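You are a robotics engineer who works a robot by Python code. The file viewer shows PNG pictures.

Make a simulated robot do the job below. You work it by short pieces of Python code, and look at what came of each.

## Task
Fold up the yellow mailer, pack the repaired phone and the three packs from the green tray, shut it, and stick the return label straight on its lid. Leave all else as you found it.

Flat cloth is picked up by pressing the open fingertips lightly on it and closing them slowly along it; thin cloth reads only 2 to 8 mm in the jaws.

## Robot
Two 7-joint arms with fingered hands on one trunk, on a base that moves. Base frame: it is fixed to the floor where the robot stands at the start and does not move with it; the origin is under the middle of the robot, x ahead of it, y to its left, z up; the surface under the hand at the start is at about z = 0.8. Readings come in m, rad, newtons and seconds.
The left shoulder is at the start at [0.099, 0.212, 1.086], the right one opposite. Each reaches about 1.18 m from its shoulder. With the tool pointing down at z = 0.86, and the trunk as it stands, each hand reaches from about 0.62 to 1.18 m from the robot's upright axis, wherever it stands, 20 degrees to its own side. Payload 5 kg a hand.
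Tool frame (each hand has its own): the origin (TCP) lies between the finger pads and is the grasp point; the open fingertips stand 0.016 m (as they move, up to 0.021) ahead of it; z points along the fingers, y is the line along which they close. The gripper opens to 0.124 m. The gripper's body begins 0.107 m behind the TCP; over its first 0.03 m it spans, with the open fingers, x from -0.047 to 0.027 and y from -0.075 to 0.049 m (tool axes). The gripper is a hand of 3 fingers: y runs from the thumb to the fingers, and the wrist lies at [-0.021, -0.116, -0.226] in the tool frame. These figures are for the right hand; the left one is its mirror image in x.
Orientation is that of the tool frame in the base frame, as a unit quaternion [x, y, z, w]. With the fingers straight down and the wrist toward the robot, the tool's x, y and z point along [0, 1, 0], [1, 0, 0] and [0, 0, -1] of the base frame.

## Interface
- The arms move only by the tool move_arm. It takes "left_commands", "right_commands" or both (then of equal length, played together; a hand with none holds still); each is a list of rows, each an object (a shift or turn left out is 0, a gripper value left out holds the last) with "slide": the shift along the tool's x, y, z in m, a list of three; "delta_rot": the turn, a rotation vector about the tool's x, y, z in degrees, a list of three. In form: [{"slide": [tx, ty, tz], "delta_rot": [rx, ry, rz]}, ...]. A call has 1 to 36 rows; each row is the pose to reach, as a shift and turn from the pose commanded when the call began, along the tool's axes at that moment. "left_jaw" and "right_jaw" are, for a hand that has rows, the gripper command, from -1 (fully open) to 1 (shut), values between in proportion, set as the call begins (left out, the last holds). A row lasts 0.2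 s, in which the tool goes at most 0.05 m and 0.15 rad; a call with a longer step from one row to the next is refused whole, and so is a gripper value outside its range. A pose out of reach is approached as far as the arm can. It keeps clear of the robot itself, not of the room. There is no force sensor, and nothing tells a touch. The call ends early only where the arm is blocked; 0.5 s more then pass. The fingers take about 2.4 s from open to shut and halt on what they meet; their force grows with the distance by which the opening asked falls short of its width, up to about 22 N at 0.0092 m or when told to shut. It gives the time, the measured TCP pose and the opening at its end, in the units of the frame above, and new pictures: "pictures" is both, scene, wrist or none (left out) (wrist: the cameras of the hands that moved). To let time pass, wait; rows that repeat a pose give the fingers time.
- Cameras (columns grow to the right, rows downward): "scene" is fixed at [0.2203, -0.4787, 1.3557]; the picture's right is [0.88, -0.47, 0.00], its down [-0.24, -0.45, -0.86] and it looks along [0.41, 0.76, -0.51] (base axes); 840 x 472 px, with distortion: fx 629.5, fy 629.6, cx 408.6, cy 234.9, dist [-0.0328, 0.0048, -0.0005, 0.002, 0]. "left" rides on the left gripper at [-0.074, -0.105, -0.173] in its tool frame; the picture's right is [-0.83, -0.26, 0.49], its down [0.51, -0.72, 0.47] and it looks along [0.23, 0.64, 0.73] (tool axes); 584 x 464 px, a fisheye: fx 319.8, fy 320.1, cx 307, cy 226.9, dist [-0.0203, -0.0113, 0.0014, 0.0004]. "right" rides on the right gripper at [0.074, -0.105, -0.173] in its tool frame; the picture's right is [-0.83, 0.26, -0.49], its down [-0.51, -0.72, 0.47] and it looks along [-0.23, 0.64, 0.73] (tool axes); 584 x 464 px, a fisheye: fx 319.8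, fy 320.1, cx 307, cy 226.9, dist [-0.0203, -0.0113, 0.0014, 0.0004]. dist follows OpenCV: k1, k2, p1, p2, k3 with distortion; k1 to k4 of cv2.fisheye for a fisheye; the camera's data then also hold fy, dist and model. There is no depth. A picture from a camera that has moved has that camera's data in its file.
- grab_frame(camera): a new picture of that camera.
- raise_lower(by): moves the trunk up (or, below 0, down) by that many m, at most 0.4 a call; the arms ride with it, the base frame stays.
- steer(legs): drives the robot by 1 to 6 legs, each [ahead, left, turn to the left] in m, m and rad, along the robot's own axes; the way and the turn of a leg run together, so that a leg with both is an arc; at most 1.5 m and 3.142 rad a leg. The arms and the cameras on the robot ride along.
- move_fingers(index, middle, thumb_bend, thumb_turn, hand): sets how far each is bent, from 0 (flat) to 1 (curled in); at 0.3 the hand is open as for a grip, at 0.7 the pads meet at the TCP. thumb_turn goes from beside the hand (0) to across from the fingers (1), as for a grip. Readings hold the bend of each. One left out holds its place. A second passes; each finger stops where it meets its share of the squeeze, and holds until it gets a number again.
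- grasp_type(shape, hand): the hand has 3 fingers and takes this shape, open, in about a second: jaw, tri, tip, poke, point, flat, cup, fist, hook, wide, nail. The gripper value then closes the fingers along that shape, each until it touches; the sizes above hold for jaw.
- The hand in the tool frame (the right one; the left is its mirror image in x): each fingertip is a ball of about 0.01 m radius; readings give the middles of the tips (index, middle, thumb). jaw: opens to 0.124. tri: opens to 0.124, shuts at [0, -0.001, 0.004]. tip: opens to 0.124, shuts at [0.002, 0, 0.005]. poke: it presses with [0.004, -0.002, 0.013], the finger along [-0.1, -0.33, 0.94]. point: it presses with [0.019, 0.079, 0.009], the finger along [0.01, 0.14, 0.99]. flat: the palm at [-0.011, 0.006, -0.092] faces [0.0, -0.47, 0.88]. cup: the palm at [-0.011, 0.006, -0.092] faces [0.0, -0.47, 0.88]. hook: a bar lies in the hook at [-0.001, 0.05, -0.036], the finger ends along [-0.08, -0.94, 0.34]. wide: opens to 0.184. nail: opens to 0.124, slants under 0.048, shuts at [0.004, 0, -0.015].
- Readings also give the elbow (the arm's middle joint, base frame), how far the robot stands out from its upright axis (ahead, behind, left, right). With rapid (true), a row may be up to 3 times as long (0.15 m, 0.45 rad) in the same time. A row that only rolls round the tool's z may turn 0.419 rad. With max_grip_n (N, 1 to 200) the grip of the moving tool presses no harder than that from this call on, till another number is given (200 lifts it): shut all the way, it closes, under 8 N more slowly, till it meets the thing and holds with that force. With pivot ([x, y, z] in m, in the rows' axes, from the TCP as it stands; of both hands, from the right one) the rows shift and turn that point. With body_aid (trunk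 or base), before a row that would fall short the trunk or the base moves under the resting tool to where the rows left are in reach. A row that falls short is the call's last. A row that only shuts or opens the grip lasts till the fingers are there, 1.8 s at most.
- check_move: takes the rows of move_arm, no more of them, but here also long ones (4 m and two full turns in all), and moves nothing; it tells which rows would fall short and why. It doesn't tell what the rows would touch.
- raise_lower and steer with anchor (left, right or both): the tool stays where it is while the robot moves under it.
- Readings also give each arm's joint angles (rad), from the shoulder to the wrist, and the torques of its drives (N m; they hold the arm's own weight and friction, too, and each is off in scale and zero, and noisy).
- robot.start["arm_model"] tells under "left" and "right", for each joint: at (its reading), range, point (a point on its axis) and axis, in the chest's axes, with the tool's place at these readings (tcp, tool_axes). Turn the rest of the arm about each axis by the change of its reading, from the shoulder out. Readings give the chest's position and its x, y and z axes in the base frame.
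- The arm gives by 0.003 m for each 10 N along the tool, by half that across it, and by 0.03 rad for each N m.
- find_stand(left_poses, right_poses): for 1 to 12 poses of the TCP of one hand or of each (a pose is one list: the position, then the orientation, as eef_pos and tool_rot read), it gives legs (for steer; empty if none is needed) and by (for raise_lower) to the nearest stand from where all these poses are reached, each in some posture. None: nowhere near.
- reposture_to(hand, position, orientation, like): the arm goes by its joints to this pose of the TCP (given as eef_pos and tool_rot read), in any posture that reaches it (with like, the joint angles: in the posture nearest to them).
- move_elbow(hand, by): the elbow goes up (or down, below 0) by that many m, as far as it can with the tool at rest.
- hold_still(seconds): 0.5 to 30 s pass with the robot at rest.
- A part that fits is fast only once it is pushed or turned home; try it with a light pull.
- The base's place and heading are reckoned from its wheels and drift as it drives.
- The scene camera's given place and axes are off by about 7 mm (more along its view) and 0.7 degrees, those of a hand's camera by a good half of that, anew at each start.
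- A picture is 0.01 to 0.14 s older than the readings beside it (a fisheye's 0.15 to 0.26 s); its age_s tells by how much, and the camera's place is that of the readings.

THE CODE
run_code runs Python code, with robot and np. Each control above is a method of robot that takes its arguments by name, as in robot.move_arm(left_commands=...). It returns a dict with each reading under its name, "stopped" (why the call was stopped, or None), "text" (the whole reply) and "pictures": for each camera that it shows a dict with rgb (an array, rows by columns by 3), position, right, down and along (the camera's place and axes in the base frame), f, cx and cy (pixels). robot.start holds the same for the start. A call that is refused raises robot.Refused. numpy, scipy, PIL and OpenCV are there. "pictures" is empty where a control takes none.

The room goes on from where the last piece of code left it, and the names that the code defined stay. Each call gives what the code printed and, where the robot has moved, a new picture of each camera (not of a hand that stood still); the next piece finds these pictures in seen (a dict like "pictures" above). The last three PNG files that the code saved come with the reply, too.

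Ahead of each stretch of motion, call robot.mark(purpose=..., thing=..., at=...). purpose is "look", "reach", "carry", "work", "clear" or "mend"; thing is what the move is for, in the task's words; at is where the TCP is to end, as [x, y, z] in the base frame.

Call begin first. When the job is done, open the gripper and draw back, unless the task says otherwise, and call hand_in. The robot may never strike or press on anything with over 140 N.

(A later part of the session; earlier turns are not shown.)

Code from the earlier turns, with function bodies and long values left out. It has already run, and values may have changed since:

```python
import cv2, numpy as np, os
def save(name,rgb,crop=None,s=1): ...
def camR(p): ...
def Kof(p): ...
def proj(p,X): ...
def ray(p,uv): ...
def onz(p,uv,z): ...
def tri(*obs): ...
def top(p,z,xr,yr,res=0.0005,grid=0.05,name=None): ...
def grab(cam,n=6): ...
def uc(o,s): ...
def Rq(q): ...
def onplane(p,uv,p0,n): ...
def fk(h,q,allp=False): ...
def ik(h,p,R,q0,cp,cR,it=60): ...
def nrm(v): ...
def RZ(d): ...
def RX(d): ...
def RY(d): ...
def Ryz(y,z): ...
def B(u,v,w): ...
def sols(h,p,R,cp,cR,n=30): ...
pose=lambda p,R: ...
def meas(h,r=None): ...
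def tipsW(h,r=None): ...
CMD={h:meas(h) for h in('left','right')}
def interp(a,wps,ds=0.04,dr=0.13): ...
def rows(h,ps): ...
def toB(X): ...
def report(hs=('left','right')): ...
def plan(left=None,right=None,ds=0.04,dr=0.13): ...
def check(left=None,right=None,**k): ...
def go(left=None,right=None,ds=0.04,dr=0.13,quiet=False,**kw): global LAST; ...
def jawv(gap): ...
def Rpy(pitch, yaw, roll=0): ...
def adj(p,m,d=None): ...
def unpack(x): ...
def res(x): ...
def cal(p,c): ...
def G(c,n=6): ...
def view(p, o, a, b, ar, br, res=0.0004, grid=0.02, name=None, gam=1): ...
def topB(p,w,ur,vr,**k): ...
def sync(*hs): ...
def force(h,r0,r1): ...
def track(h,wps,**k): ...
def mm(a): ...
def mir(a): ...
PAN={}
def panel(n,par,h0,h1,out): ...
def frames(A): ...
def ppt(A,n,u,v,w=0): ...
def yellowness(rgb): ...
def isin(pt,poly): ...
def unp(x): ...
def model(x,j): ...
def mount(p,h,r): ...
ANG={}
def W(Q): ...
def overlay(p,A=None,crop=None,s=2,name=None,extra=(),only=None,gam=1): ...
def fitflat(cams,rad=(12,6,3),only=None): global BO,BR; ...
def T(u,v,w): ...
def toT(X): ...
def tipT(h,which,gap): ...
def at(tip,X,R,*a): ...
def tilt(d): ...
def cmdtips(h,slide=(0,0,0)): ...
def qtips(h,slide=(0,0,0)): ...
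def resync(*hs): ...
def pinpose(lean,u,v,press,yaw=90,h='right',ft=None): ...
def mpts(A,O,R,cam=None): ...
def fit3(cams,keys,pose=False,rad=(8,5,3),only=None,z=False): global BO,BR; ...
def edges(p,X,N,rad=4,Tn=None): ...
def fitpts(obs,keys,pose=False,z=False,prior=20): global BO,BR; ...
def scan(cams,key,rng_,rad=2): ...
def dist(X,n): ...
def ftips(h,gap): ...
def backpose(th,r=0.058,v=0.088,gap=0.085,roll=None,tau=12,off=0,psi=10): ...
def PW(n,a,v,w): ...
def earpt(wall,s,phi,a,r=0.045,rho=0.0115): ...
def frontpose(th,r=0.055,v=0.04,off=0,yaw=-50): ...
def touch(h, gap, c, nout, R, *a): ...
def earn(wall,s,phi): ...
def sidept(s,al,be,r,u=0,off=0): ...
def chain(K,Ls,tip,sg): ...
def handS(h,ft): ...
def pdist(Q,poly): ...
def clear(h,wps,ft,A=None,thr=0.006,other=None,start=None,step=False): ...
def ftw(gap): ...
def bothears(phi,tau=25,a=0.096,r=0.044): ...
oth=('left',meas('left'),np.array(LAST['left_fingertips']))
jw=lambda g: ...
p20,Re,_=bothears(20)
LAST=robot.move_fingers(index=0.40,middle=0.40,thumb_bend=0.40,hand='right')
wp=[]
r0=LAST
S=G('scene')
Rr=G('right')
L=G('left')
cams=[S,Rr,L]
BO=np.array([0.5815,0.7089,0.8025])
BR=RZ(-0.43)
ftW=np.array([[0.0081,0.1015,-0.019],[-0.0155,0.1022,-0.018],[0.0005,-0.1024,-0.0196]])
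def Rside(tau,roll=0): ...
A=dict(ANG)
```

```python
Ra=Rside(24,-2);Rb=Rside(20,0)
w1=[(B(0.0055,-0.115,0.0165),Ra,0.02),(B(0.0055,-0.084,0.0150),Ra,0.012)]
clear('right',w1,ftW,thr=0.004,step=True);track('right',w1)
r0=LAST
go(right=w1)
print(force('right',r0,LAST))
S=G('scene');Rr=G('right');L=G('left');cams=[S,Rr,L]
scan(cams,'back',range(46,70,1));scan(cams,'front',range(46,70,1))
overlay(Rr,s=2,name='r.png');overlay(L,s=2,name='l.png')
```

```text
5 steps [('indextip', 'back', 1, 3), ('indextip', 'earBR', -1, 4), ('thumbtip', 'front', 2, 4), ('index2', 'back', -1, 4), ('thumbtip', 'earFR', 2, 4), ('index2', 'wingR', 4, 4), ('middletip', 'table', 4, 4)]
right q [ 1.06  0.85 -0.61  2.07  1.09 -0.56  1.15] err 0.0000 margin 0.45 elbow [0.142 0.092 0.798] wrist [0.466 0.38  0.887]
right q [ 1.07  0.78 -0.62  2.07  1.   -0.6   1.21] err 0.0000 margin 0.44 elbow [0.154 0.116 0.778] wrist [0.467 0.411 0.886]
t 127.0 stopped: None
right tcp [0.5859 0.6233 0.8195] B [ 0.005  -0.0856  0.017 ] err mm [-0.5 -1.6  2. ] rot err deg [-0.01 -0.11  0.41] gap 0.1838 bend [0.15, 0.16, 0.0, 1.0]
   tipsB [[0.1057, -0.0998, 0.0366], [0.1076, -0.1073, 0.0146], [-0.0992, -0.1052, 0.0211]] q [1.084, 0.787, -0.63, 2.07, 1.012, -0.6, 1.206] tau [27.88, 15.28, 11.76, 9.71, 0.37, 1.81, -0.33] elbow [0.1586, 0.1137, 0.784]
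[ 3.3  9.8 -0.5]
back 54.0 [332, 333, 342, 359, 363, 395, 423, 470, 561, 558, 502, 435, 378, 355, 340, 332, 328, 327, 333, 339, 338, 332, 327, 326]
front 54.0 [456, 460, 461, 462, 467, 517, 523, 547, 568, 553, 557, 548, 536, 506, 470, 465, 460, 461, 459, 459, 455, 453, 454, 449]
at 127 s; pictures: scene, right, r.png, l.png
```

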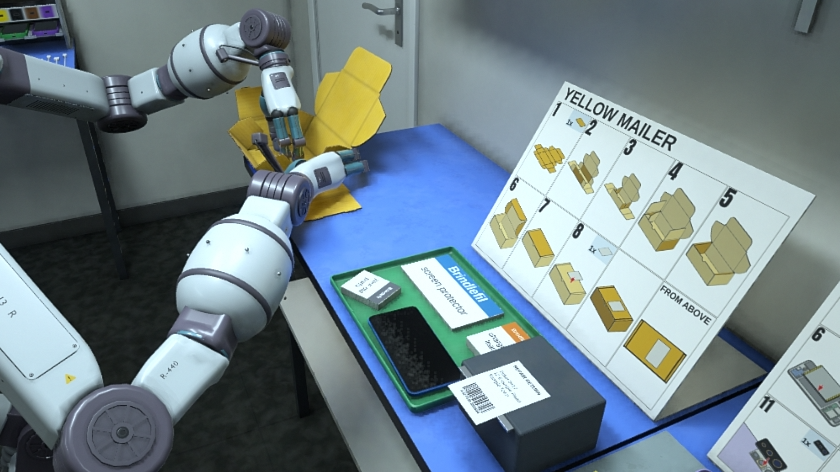

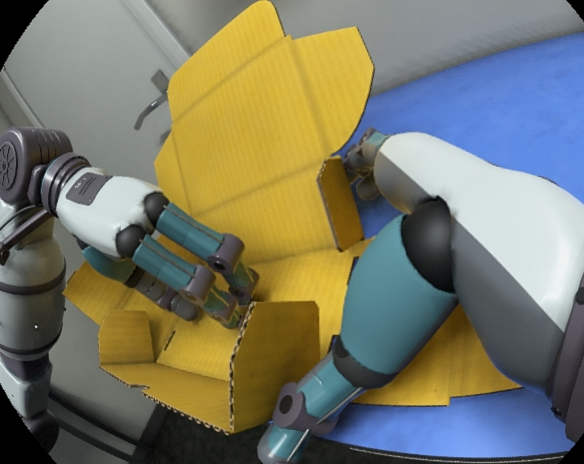

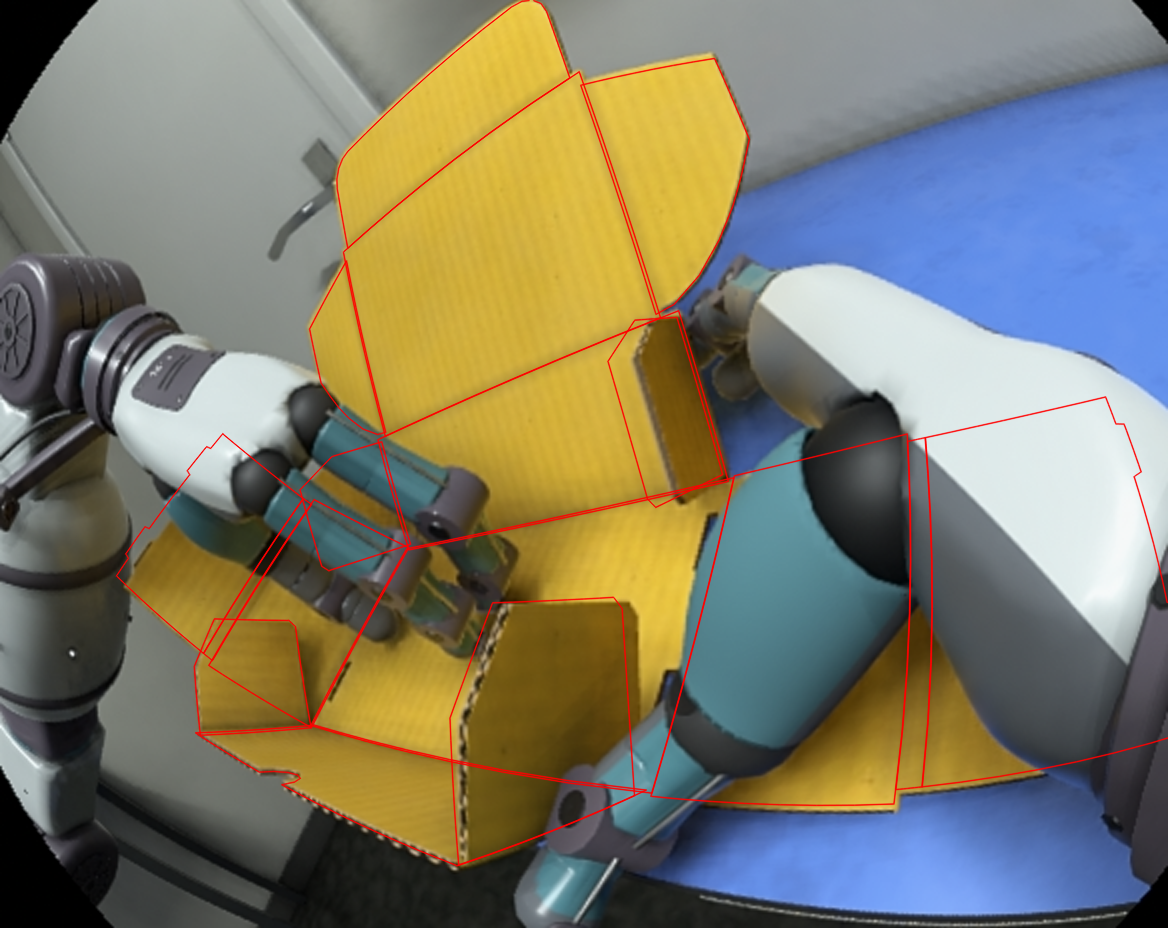

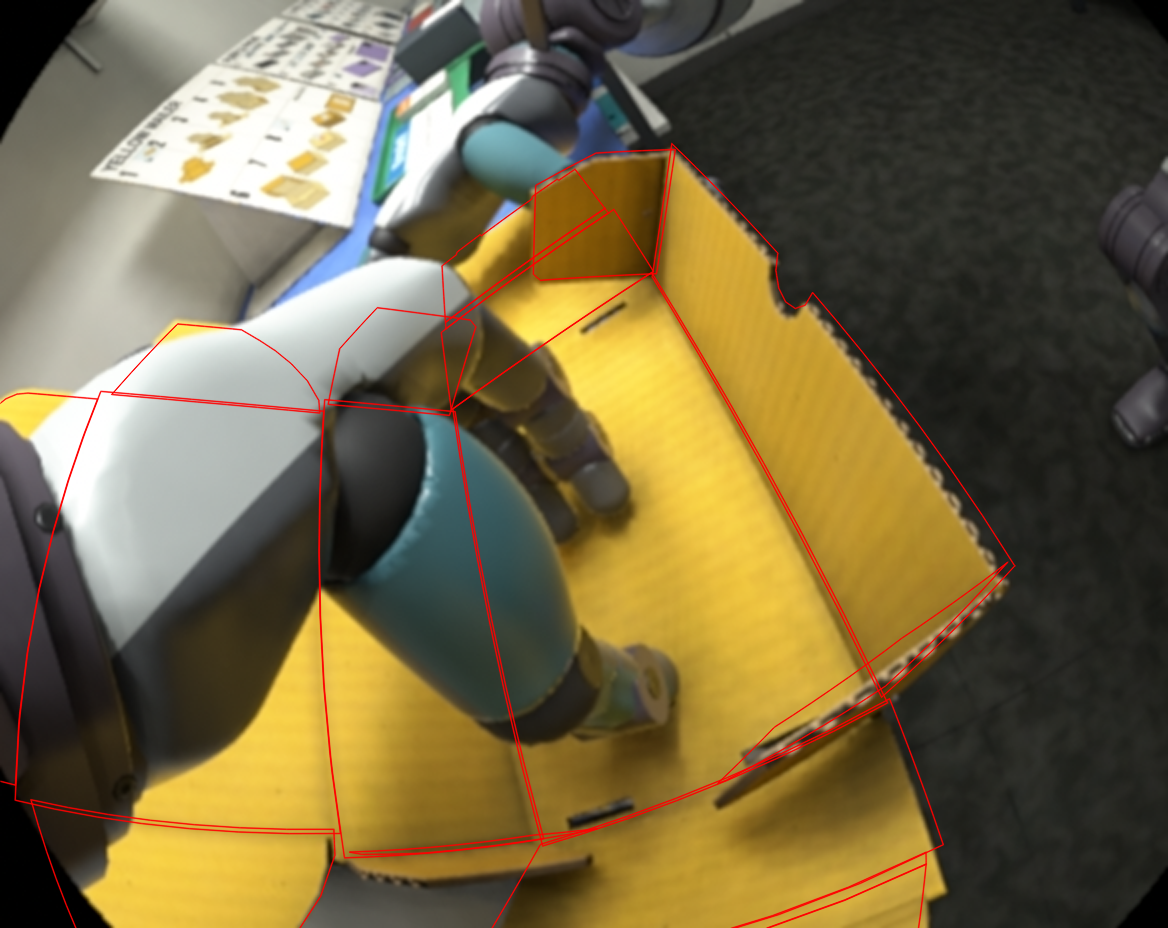

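```python
robot.mark(purpose='work',thing='mailer: front and back walls',at=B(0.0,-0.097,0.040).tolist())
r0=LAST
go(right=[(B(0.004,-0.085,0.022),Rside(23,-1.5),0.004),(B(0.002,-0.090,0.032),Rside(21,-0.5),0.004),(B(0.0,-0.096,0.040),Rb,0.003)],right_jaw=jw(0.136))
print(LAST['right_fingertips'],force('right',r0,LAST))
S=G('scene');Rr=G('right');L=G('left');cams=[S,Rr,L]
ANG['earBR']=75;ANG['earFR']=85
scan(cams,'back',range(66,96,1));scan(cams,'front',range(66,96,1))
overlay(Rr,s=2,name='r.png');overlay(L,s=2,name='l.png')
```

```text
t 129.4 stopped: None
right tcp [0.5815 0.6129 0.8419] B [ 0.0007 -0.096   0.0394] err mm [ 0.7 -0.  -0.6] rot err deg [ 0.01 -0.15 -0.07] gap 0.1453 bend [0.28, 0.27, 0.03, 1.0]
   tipsB [[0.0802, -0.0943, 0.0475], [0.0786, -0.1007, 0.0249], [-0.0816, -0.0992, 0.0403]] q [1.068, 0.813, -0.593, 2.091, 1.08, -0.578, 1.234] tau [26.61, 17.13, 12.5, 8.95, 0.47, 1.66, -0.4] elbow [0.1488, 0.1066, 0.7868]
[[0.008, 0.0795, -0.001], [-0.0154, 0.0778, 0.0007], [-0.0001, -0.0823, -0.0035]] [-2.5 -4.4 -0.1]
back 91.0 [256, 257, 257, 261, 261, 269, 269, 271, 270, 264, 268, 264, 256, 256, 261, 265, 280, 286, 304, 367, 399, 372, 327, 325, 393, 420, 361, 316, 287, 277]
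front 84.0 [461, 463, 464, 466, 468, 469, 471, 484, 496, 495, 512, 516, 517, 523, 530, 544, 553, 561, 562, 557, 559, 562, 544, 533, 530, 527, 523, 519, 514, 509]
at 130 s; pictures: scene, right, r.png, l.png
```

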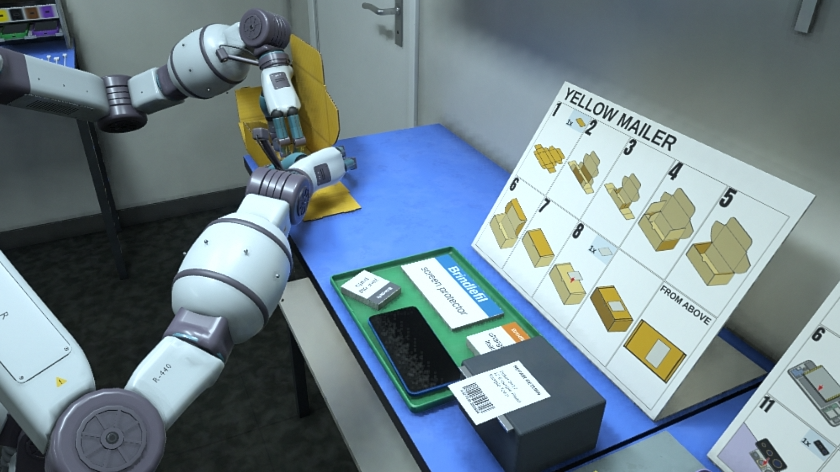

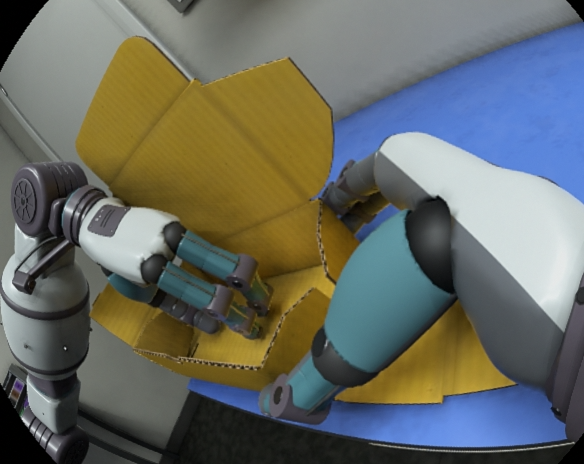

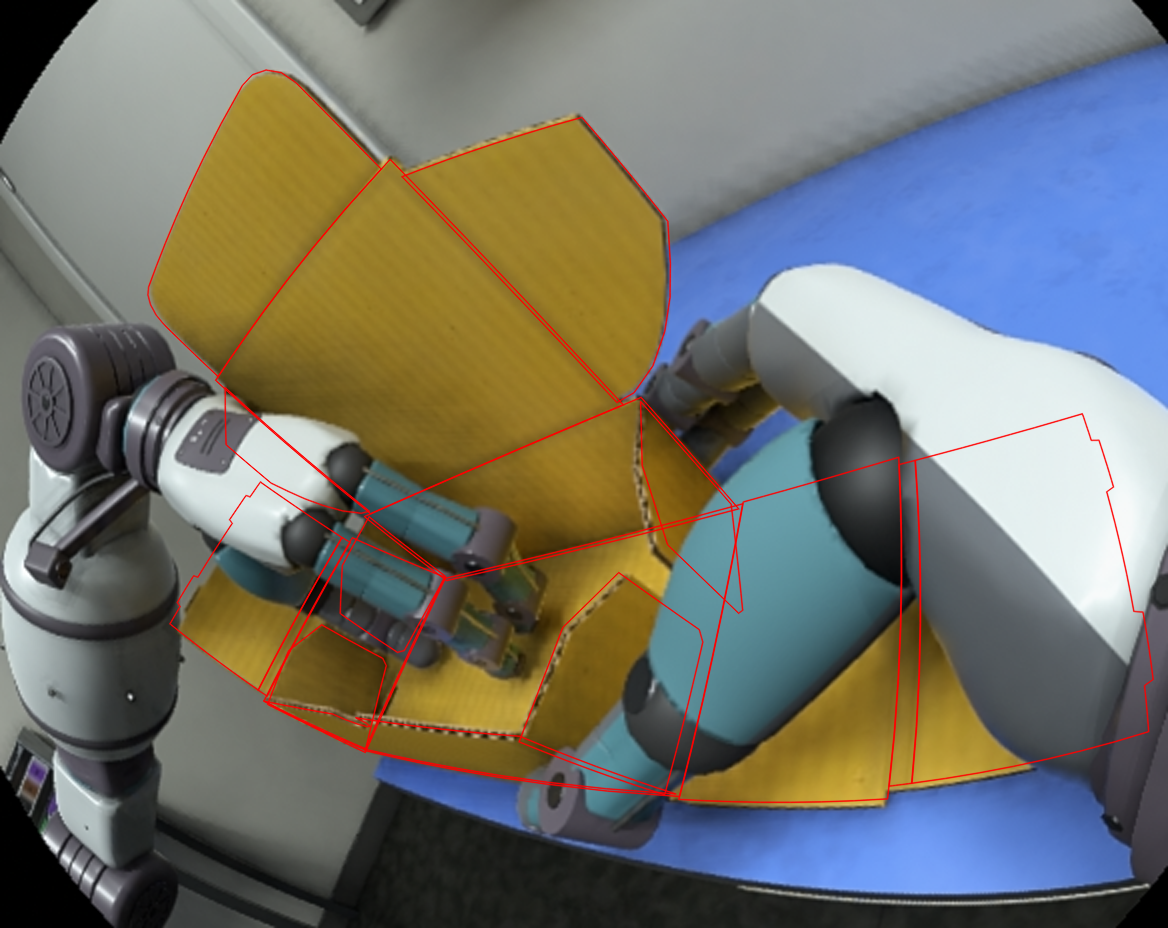

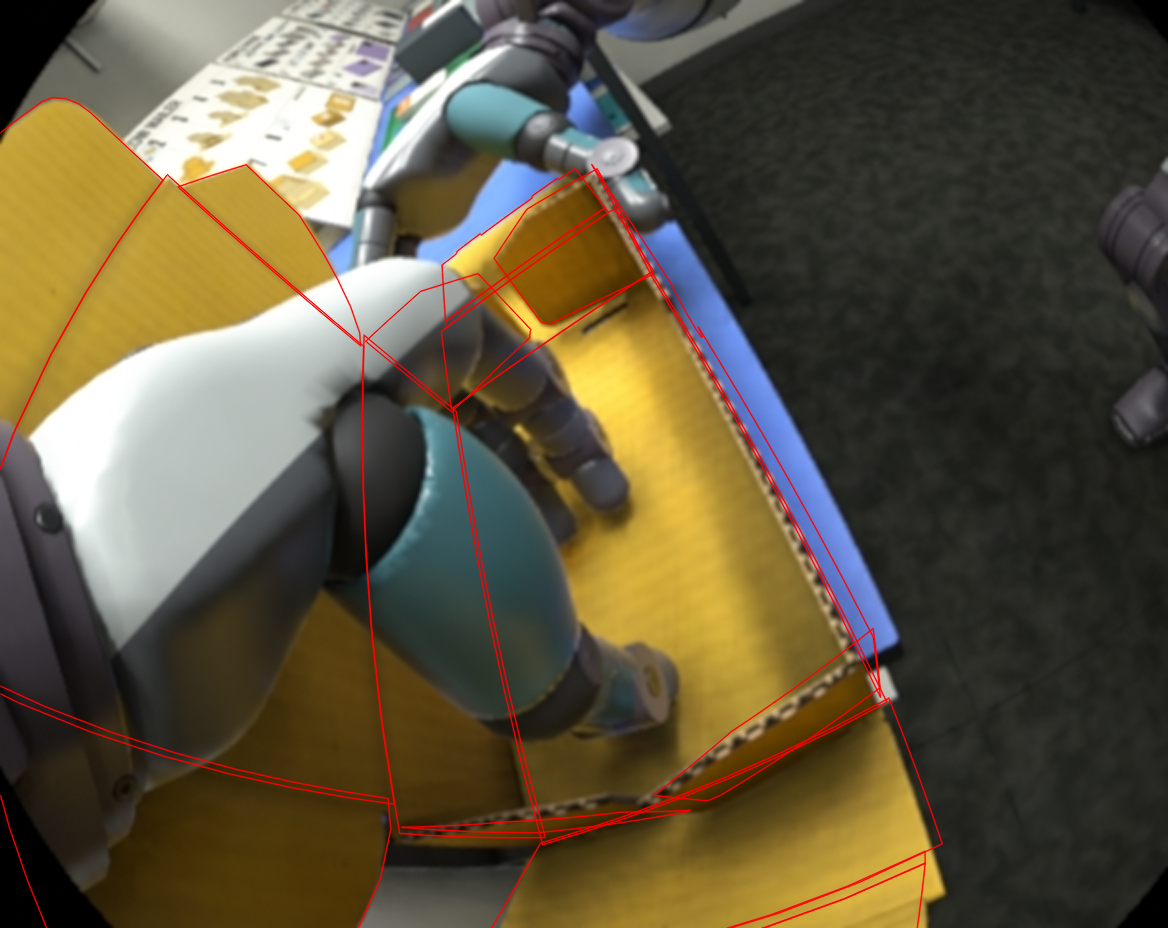

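```python
S=G('scene');Rr=G('right');L=G('left');cams=[S,Rr,L]
BO0,BR0=BO.copy(),BR.copy()
ANG.update(back=90,front=86,lid=0.5)
fit3(cams,['back','front','lid','earFR','earBR','earFL','earBL'],pose=True,rad=(4,3,2))
overlay(Rr,crop=(60,20,440,430),s=3,name='r.png',gam=0.7);overlay(L,crop=(150,60,520,464),s=3,name='l.png',gam=0.7);overlay(S,crop=(220,20,380,230),s=5,name='s.png',gam=0.7)
print({k:(PAN[k]['out']*1000).round(1).tolist() for k in ['outL','stripL','inL','wingL','tuck','lid']})
```

```text
fit {'back': 91.2, 'front': 85.2, 'lid': 0.3, 'earFR': 65.9, 'earBR': 66.7, 'earFL': 82.2, 'earBL': 70.0} n {'back': 27, 'front': 130, 'lid': 35, 'earFR': 8, 'earBR': 11, 'earFL': 31, 'earBL': 11} BO [0.5821 0.7102 0.8025] yaw -1.13 res 0.70
{'outL': [[-62.5, 108.5], [-62.5, 177.5], [62.5, 177.5], [62.5, 108.5]], 'stripL': [[-58.8, 177.5], [-58.5, 184.0], [58.5, 184.0], [58.8, 177.5]], 'inL': [[-58.5, 184.0], [-55.7, 249.8], [-43.0, 249.8], [-42.0, 252.5], [-22.0, 252.5], [-21.0, 249.8], [21.0, 249.8], [22.0, 252.5], [42.0, 252.5], [43.0, 249.8], [55.7, 249.8], [58.5, 184.0]], 'wingL': [[132.0, 96.0], [133.0, 105.0], [140.0, 119.0], [150.0, 131.5], [160.0, 141.0], [170.0, 148.5], [182.0, 156.5], [221.0, 156.5], [243.0, 96.0]], 'tuck': [[250.0, 92.0], [294.0, 92.0], [300.9, 90.6], [306.7, 86.7], [310.6, 80.9], [312.0, 74.0], [312.0, -74.0], [310.6, -80.9], [306.7, -86.7], [300.9, -90.6], [294.0, -92.0], [250.0, -92.0]], 'lid': [[130.0, -97.5], [250.0, -97.5], [250.0, 97.5], [130.0, 97.5]]}
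at 130 s; pictures: r.png, l.png, s.png
```

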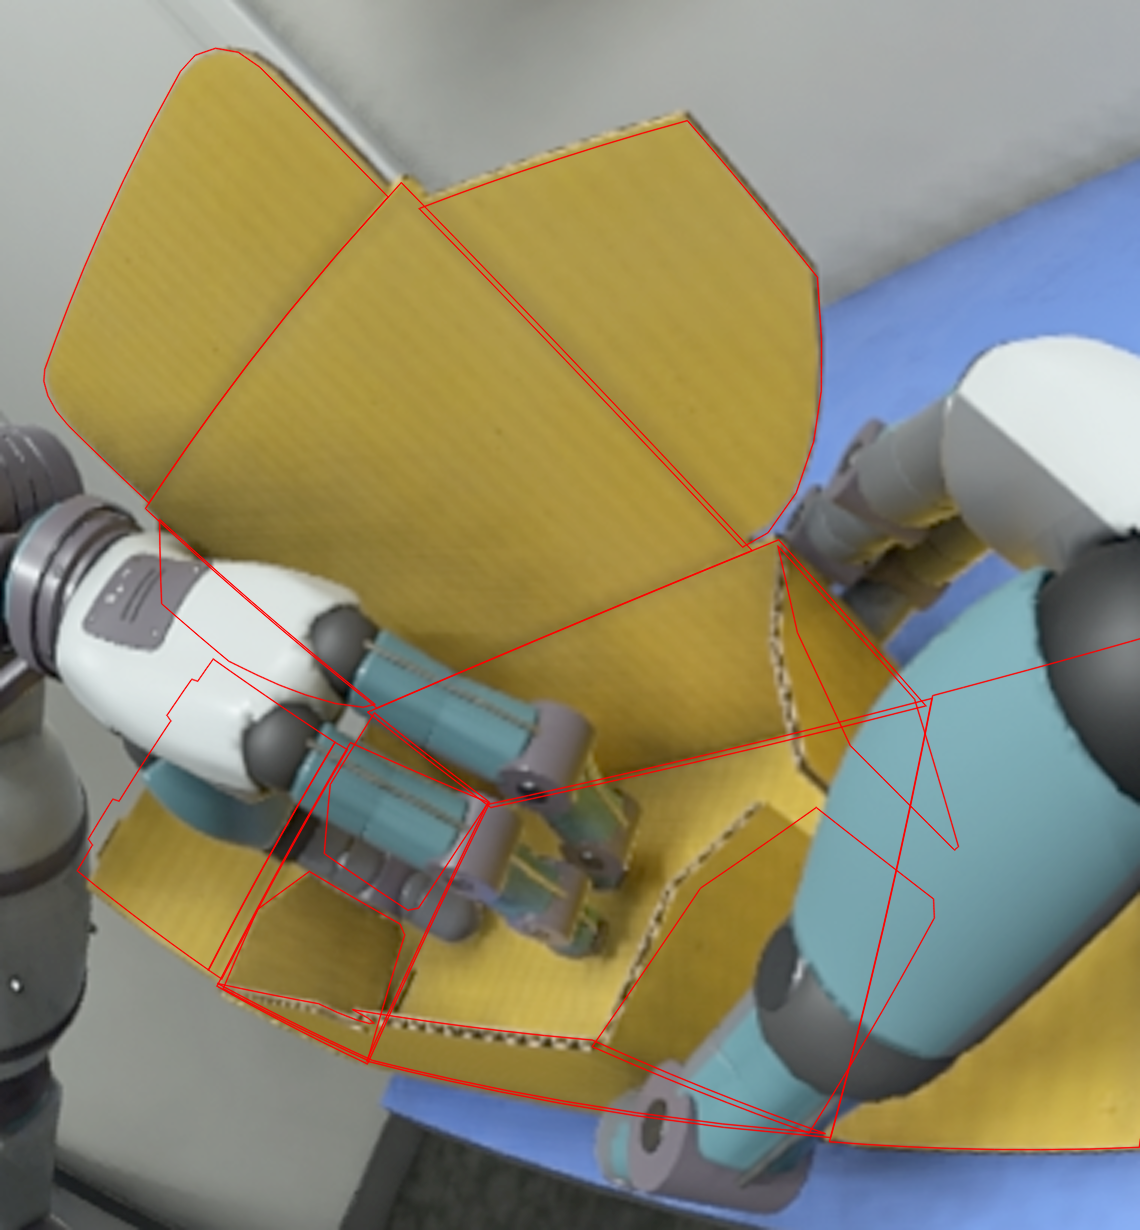

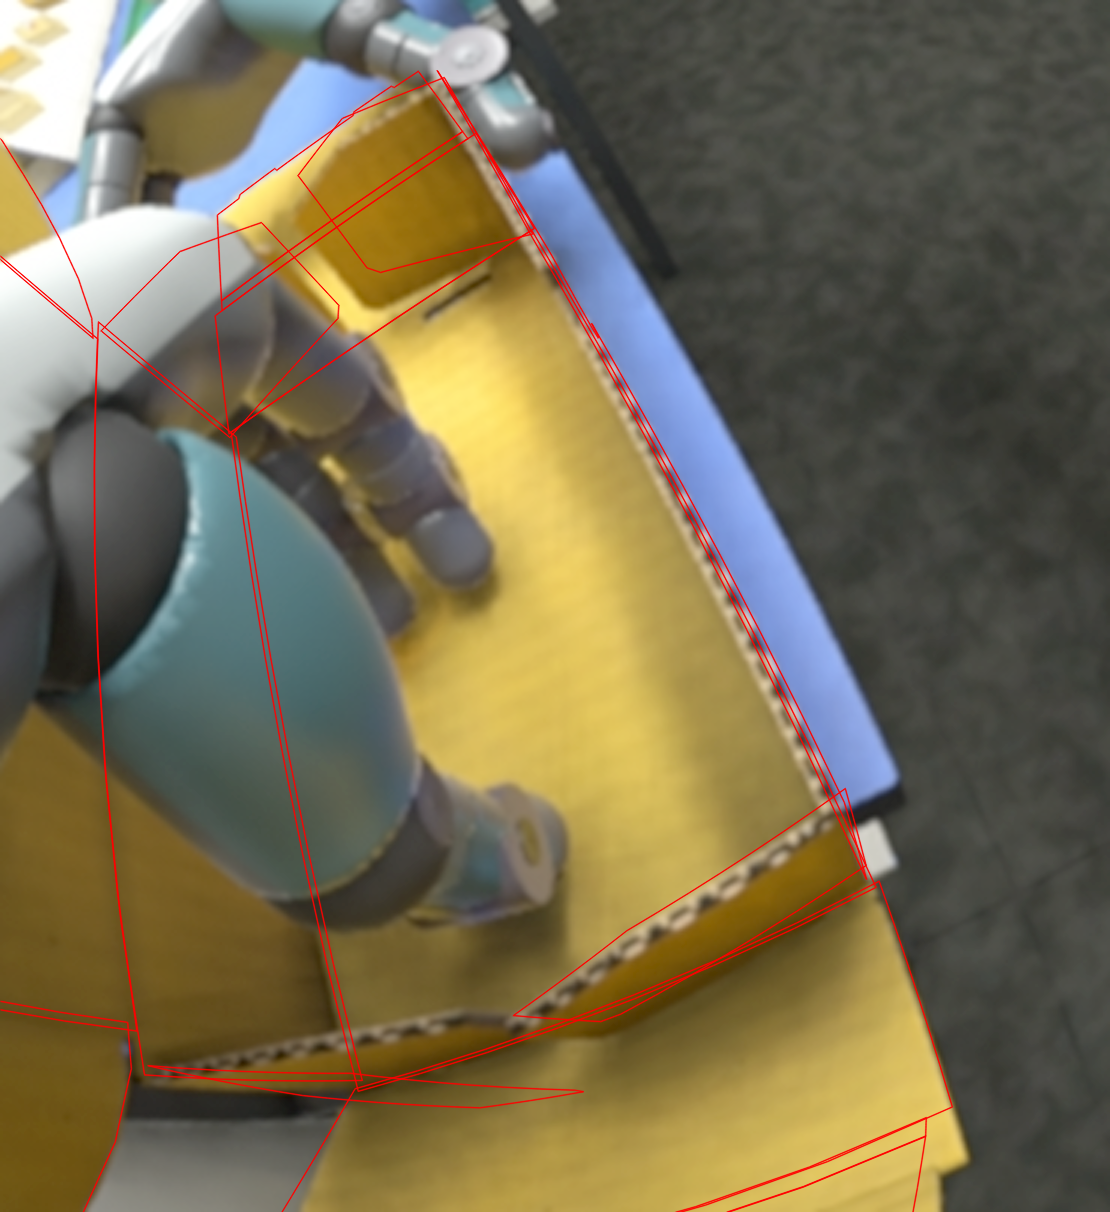

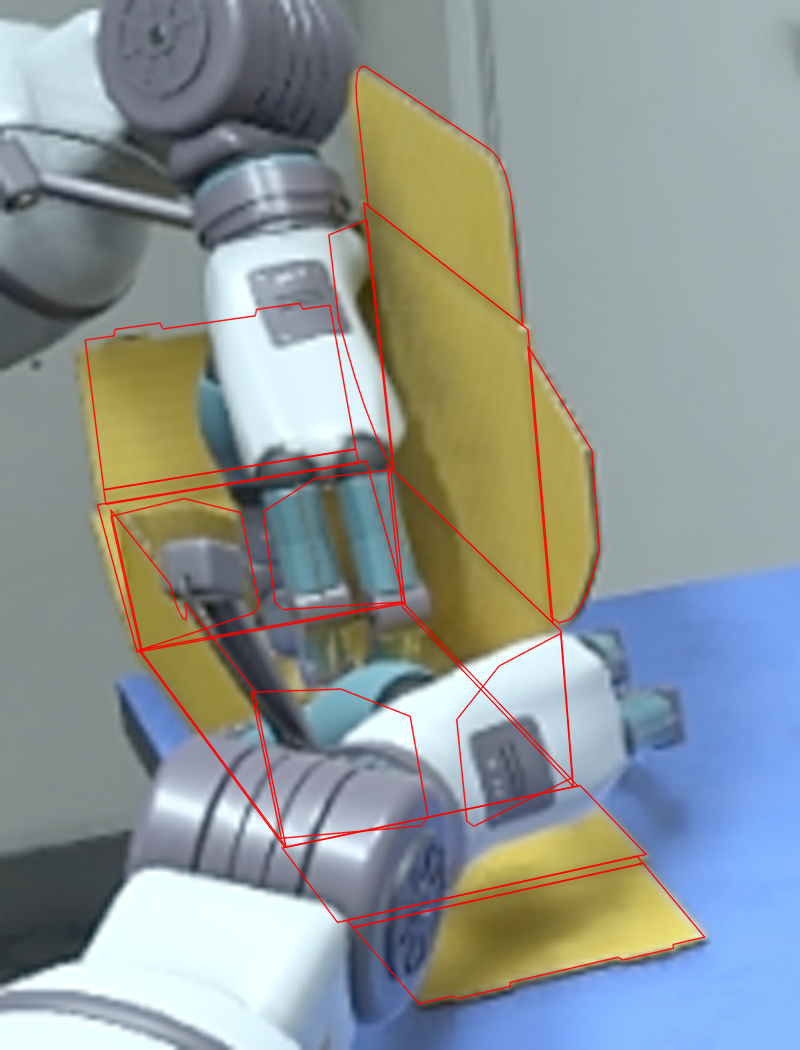

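```python
BO=(BO+BO0)/2;BR=RZ(-0.8)
ANG.update(earFR=80,earBR=80,earFL=81,earBL=81,back=91,front=85.5,outL=49,stripL=20,inL=8)
def rollpose(h,s,al,be,pitch,gap,r=0.05,u=-0.003,off=0,yaw=None):
    yaw=(-86 if s>0 else 86) if yaw is None else yaw
    return at(tipT(h,'f',gap),sidept(s,al,be,r,u,off),Rpy(pitch,yaw))
othR=('right',meas('right'),np.array(LAST['right_fingertips']))
for al,be,pi,g in [(49,28,35,.052),(65,32,38,.052),(80,40,42,.052),(90,50,48,.052),(90,70,56,.052),(90,90,65,.052),(90,110,73,.052),(90,130,81,.046),(90,150,86,.035),(90,165,88,.024),(90,178,88,.012)]:
    p,R=rollpose('left',1,al,be,pi,g);A=dict(ANG);A.update(outL=al,stripL=be/2,inL=be/2)
    if al>80: A.update(earFL=90,earBL=90)
    ft=ftips('left',g);X=toB(p+ft@R.T)
    print((al,be),toB(p).round(4),'f',X[0,1:].round(4),'t',X[2,1:].round(4),end=' ');clear('left',[(p,R)],ft,A,thr=0.006,other=othR)
Rpin=CMD['left'][1]
p0,R0_=rollpose('left',1,49,28,35,.052,off=0.012)
wl=[(B(-0.004,0.034,0.05),Rpin,0.02),(B(-0.012,0.06,0.125),Rpy(85,-88)),(B(-0.014,0.13,0.17),Rpy(65,-86)),(B(-0.012,0.215,0.14),Rpy(45,-86)),(p0,R0_)]
clear('left',wl,ftips('left',.052),thr=0.01,other=othR,step=True);track('left',wl+[rollpose('left',1,90,70,56,.052),rollpose('left',1,90,150,86,.035)])
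```

```text
(49, 28) [-0.0087  0.2034  0.0767] f [0.1784 0.1029] t [0.2207 0.0449] 0 [('indextip', 'inL', -1)]
(65, 32) [-0.0088  0.1696  0.094 ] f [0.1432 0.1189] t [0.1885 0.0632] 0 [('indextip', 'inL', -1)]
(80, 40) [-0.0089  0.1315  0.0993] f [0.1035 0.1224] t [0.1526 0.0699] 0 [('indextip', 'inL', -1)]
(90, 50) [-0.0091  0.1043  0.0948] f [0.074  0.1148] t [0.1283 0.0677] 0 [('indextip', 'inL', -1)]
(90, 70) [-0.0092  0.0936  0.0855] f [0.0609 0.1012] t [0.1212 0.0621] 0 [('indextip', 'inL', 0), ('thumbtip', 'outL', 1), ('thumbtip', 'stripL', 2), ('thumbtip', 'earFL', 6)]
(90, 90) [-0.0094  0.0878  0.0736] f [0.053  0.0841] t [0.1187 0.0548] 0 [('thumbtip', 'outL', -1), ('indextip', 'inL', 0), ('thumbtip', 'earFL', 2), ('thumbtip', 'stripL', 5)]
(90, 110) [-0.0095  0.0873  0.0598] f [0.0514 0.0654] t [0.1204 0.0455] 0 [('middletip', 'inL', 0), ('thumbtip', 'outL', 0), ('thumbtip', 'earFL', 4)]
(90, 130) [-0.0093  0.0894  0.0472] f [0.056  0.0474] t [0.1213 0.0381] 0 [('middletip', 'inL', -1), ('thumbtip', 'outL', 1), ('thumbtip', 'earFL', 5)]
(90, 150) [-0.0089  0.0941  0.0352] f [0.0663 0.0321] t [0.1212 0.0293] 0 [('middletip', 'inL', -1), ('thumbtip', 'outL', 1), ('thumbtip', 'earFL', 5)]
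(90, 165) [-0.0085  0.0992  0.0277] f [0.077  0.0235] t [0.121  0.0229] 0 [('middletip', 'inL', -1), ('thumbtip', 'outL', 1), ('thumbtip', 'earFL', 4)]
(90, 178) [-0.0081  0.104   0.0229] f [0.0878 0.0184] t [0.1198 0.0183] 0 [('middletip', 'inL', -1), ('thumbtip', 'outL', 0), ('thumbtip', 'earFL', 3), ('middletip', 'earBL', 4)]
31 steps [('indextip', 'base', 8, 0), ('wrist', 'lid', -1, 0), ('wrist', 'tuck', 0, 0), ('wrist', 'wingL', 0, 0), ('thumbtip', 'inL', 9, 18), ('indextip', 'inL', 6, 28)]
left q [ 1.55  0.62 -0.67  1.8   1.54 -1.6  -0.64] err 0.0000 margin 0.41 elbow [0.31  1.121 0.865] wrist [0.6   0.862 1.076]
left q [ 1.59  0.66 -0.57  1.83  1.65 -1.63 -0.59] err 0.0000 margin 0.38 elbow [0.31  1.139 0.889] wrist [0.589 0.905 1.142]
left q [ 1.43  0.75 -0.32  1.78  1.91 -1.51 -0.73] err 0.0000 margin 0.49 elbow [0.253 1.179 0.863] wrist [0.58  1.041 1.128]
left q [ 1.2   0.75 -0.08  1.63  2.17 -1.5  -1.  ] err 0.0000 margin 0.50 elbow [0.192 1.184 0.808] wrist [0.581 1.167 1.02 ]
left q [ 1.07  0.66 -0.02  1.55  2.24 -1.51 -1.16] err 0.0000 margin 0.50 elbow [0.168 1.153 0.76 ] wrist [0.583 1.177 0.911]
left q [ 1.24  0.68 -0.28  1.78  1.92 -1.38 -0.88] err 0.0000 margin 0.63 elbow [0.217 1.156 0.797] wrist [0.583 1.026 1.01 ]
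left q [ 1.45  0.72 -0.57  1.83  1.59 -1.55 -0.7 ] err 0.0000 margin 0.46 elbow [0.265 1.163 0.854] wrist [0.588 0.936 1.055]
at 130 s; pictures: none, as the robot has not moved
```

```python
robot.mark(purpose='reach',thing='mailer: left side wall',at=p0.tolist())
go(left=wl)
report(('right',))
S=G('scene');Rr=G('right');L=G('left');cams=[S,Rr,L]
overlay(Rr,crop=(60,20,440,430),s=3,name='r.png',gam=0.7);overlay(L,s=2,name='l.png',gam=0.7);overlay(S,crop=(200,20,380,230),s=5,name='s.png',gam=0.7)
```

```text
t 133.2 stopped: None
left tcp [0.5748 0.9237 0.8762] B [-0.01    0.214   0.0737] err mm [-1.3 -1.  -0.3] rot err deg [-0.18 -0.05  0.18] gap 0.0517 bend [0.53, 0.53, 0.54, 1.0]
   tipsB [[-0.0176, 0.1883, 0.1002], [0.0075, 0.1901, 0.1002], [-0.0109, 0.231, 0.0413]] q [1.068, 0.651, -0.007, 1.55, 2.234, -1.511, -1.157] tau [18.75, 19.35, 18.14, 7.39, 0.87, 0.15, -0.02] elbow [0.1663, 1.1491, 0.7594]
t 133.2 stopped: None
right tcp [0.5807 0.6129 0.8402] B [ 0.0003 -0.0967  0.0377] err mm [-0.1 -0.  -2.3] rot err deg [-0.04 -0.1  -0.13] gap 0.1325 bend [0.29, 0.3, 0.17, 0.97]
   tipsB [[0.0742, -0.0909, 0.0444], [0.071, -0.0967, 0.0229], [-0.0782, -0.0989, 0.0372]] q [1.066, 0.813, -0.593, 2.091, 1.079, -0.578, 1.234] tau [26.33, 17.27, 12.1, 8.45, 0.28, 1.44, -0.35] elbow [0.1502, 0.1034, 0.7925]
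at 133 s; pictures: scene, right, left, r.png, l.png, s.png
```

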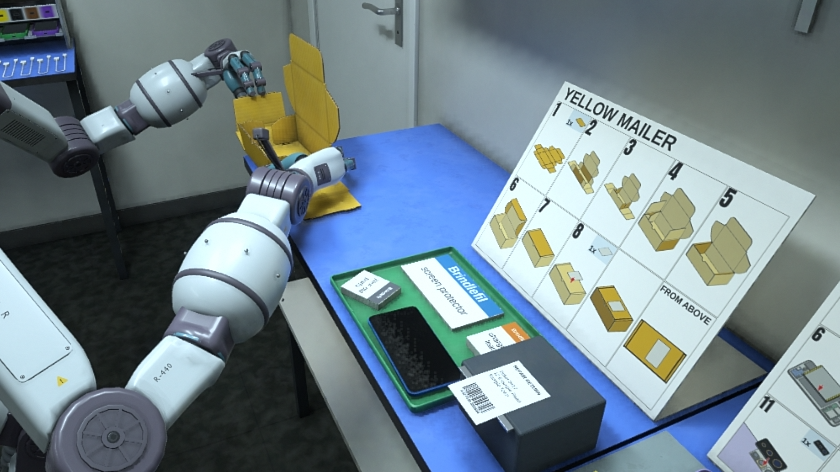

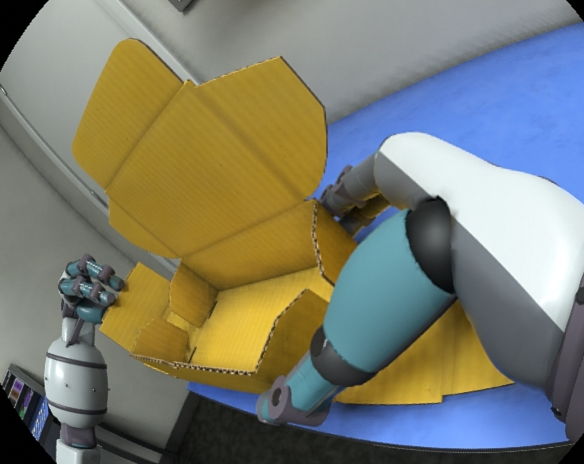

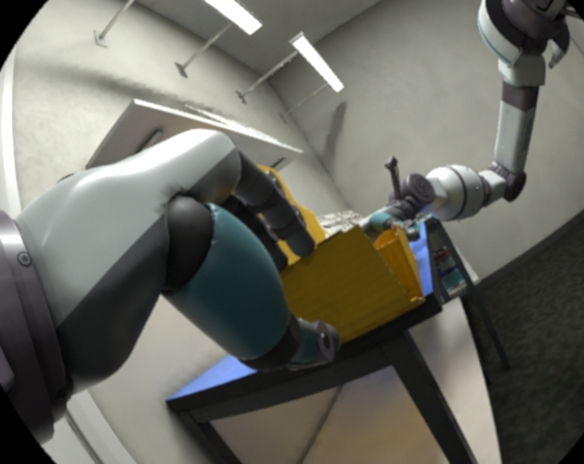

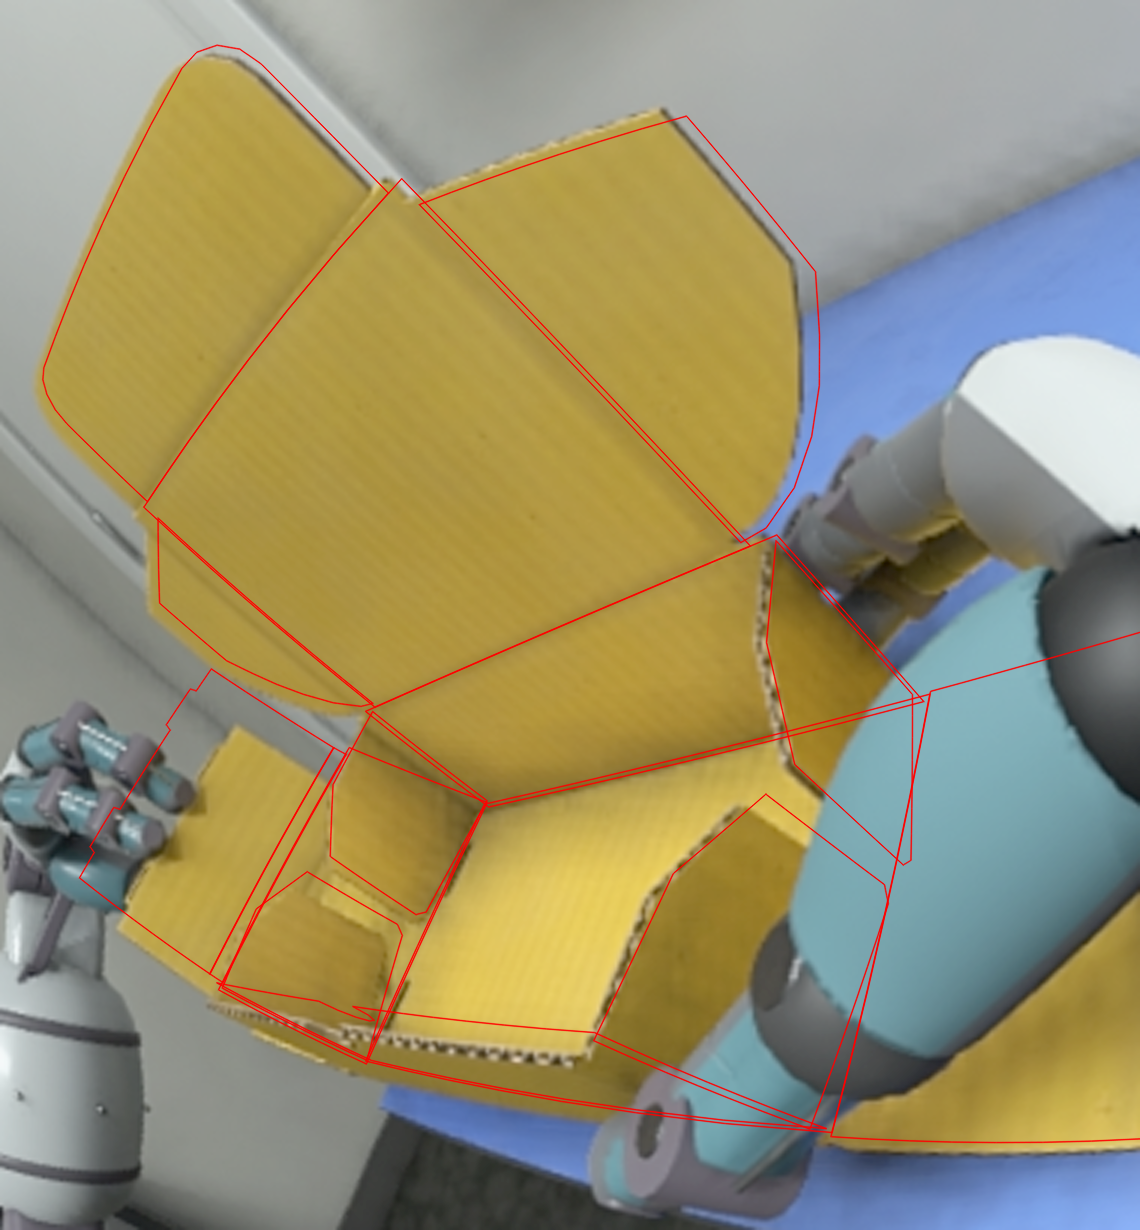

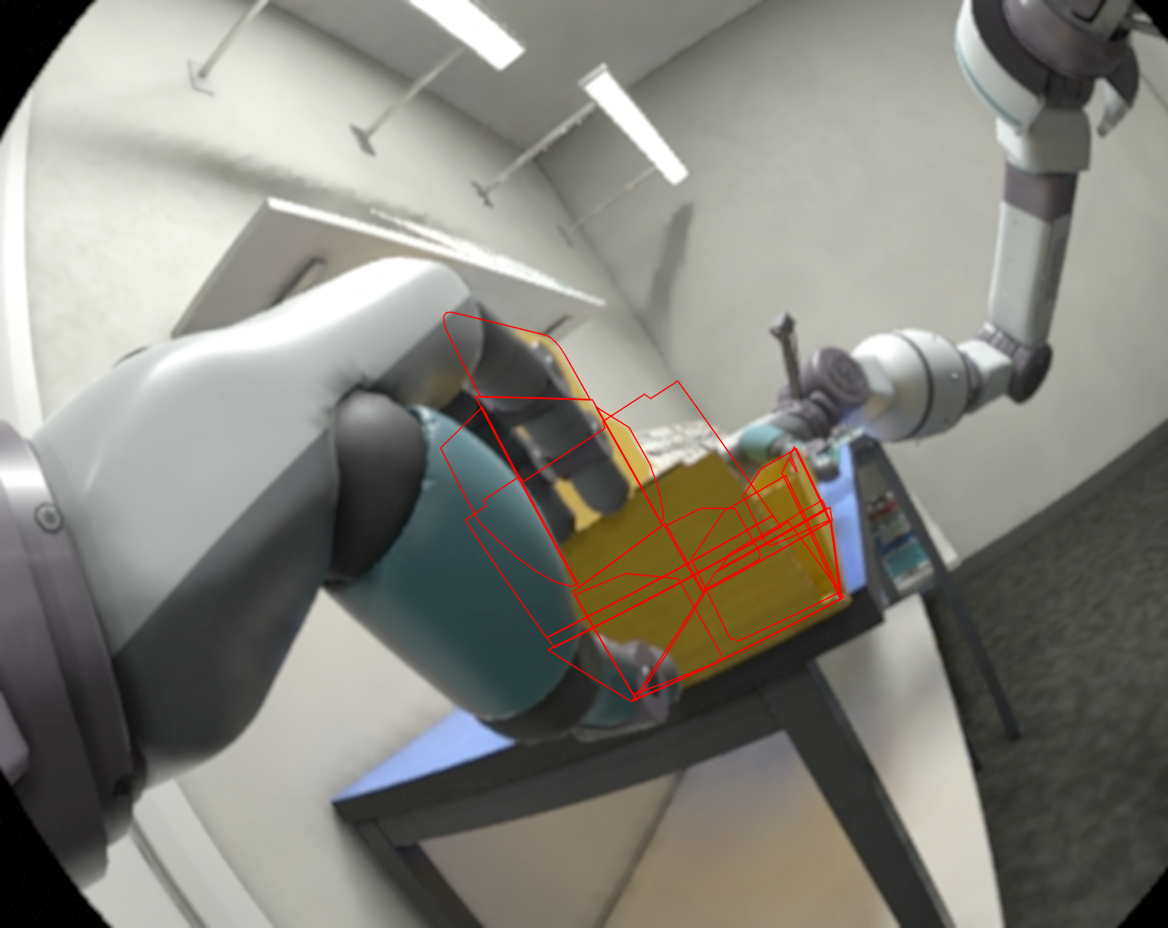

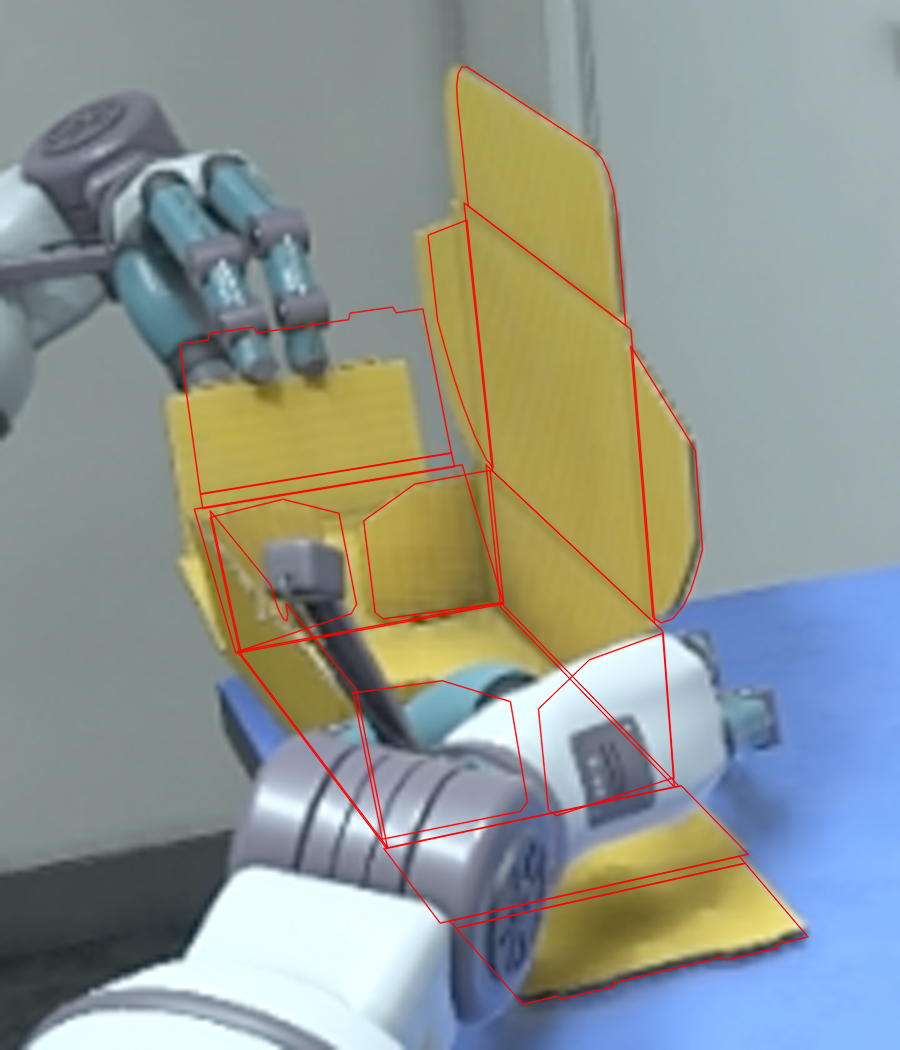

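```python
save('s.png',S['rgb'],(220,70,320,170),10);save('r.png',Rr['rgb'],(70,230,240,400),6);save('l.png',L['rgb'],(260,190,450,380),5)
```

```text
at 133 s; pictures: s.png, r.png, l.png
```

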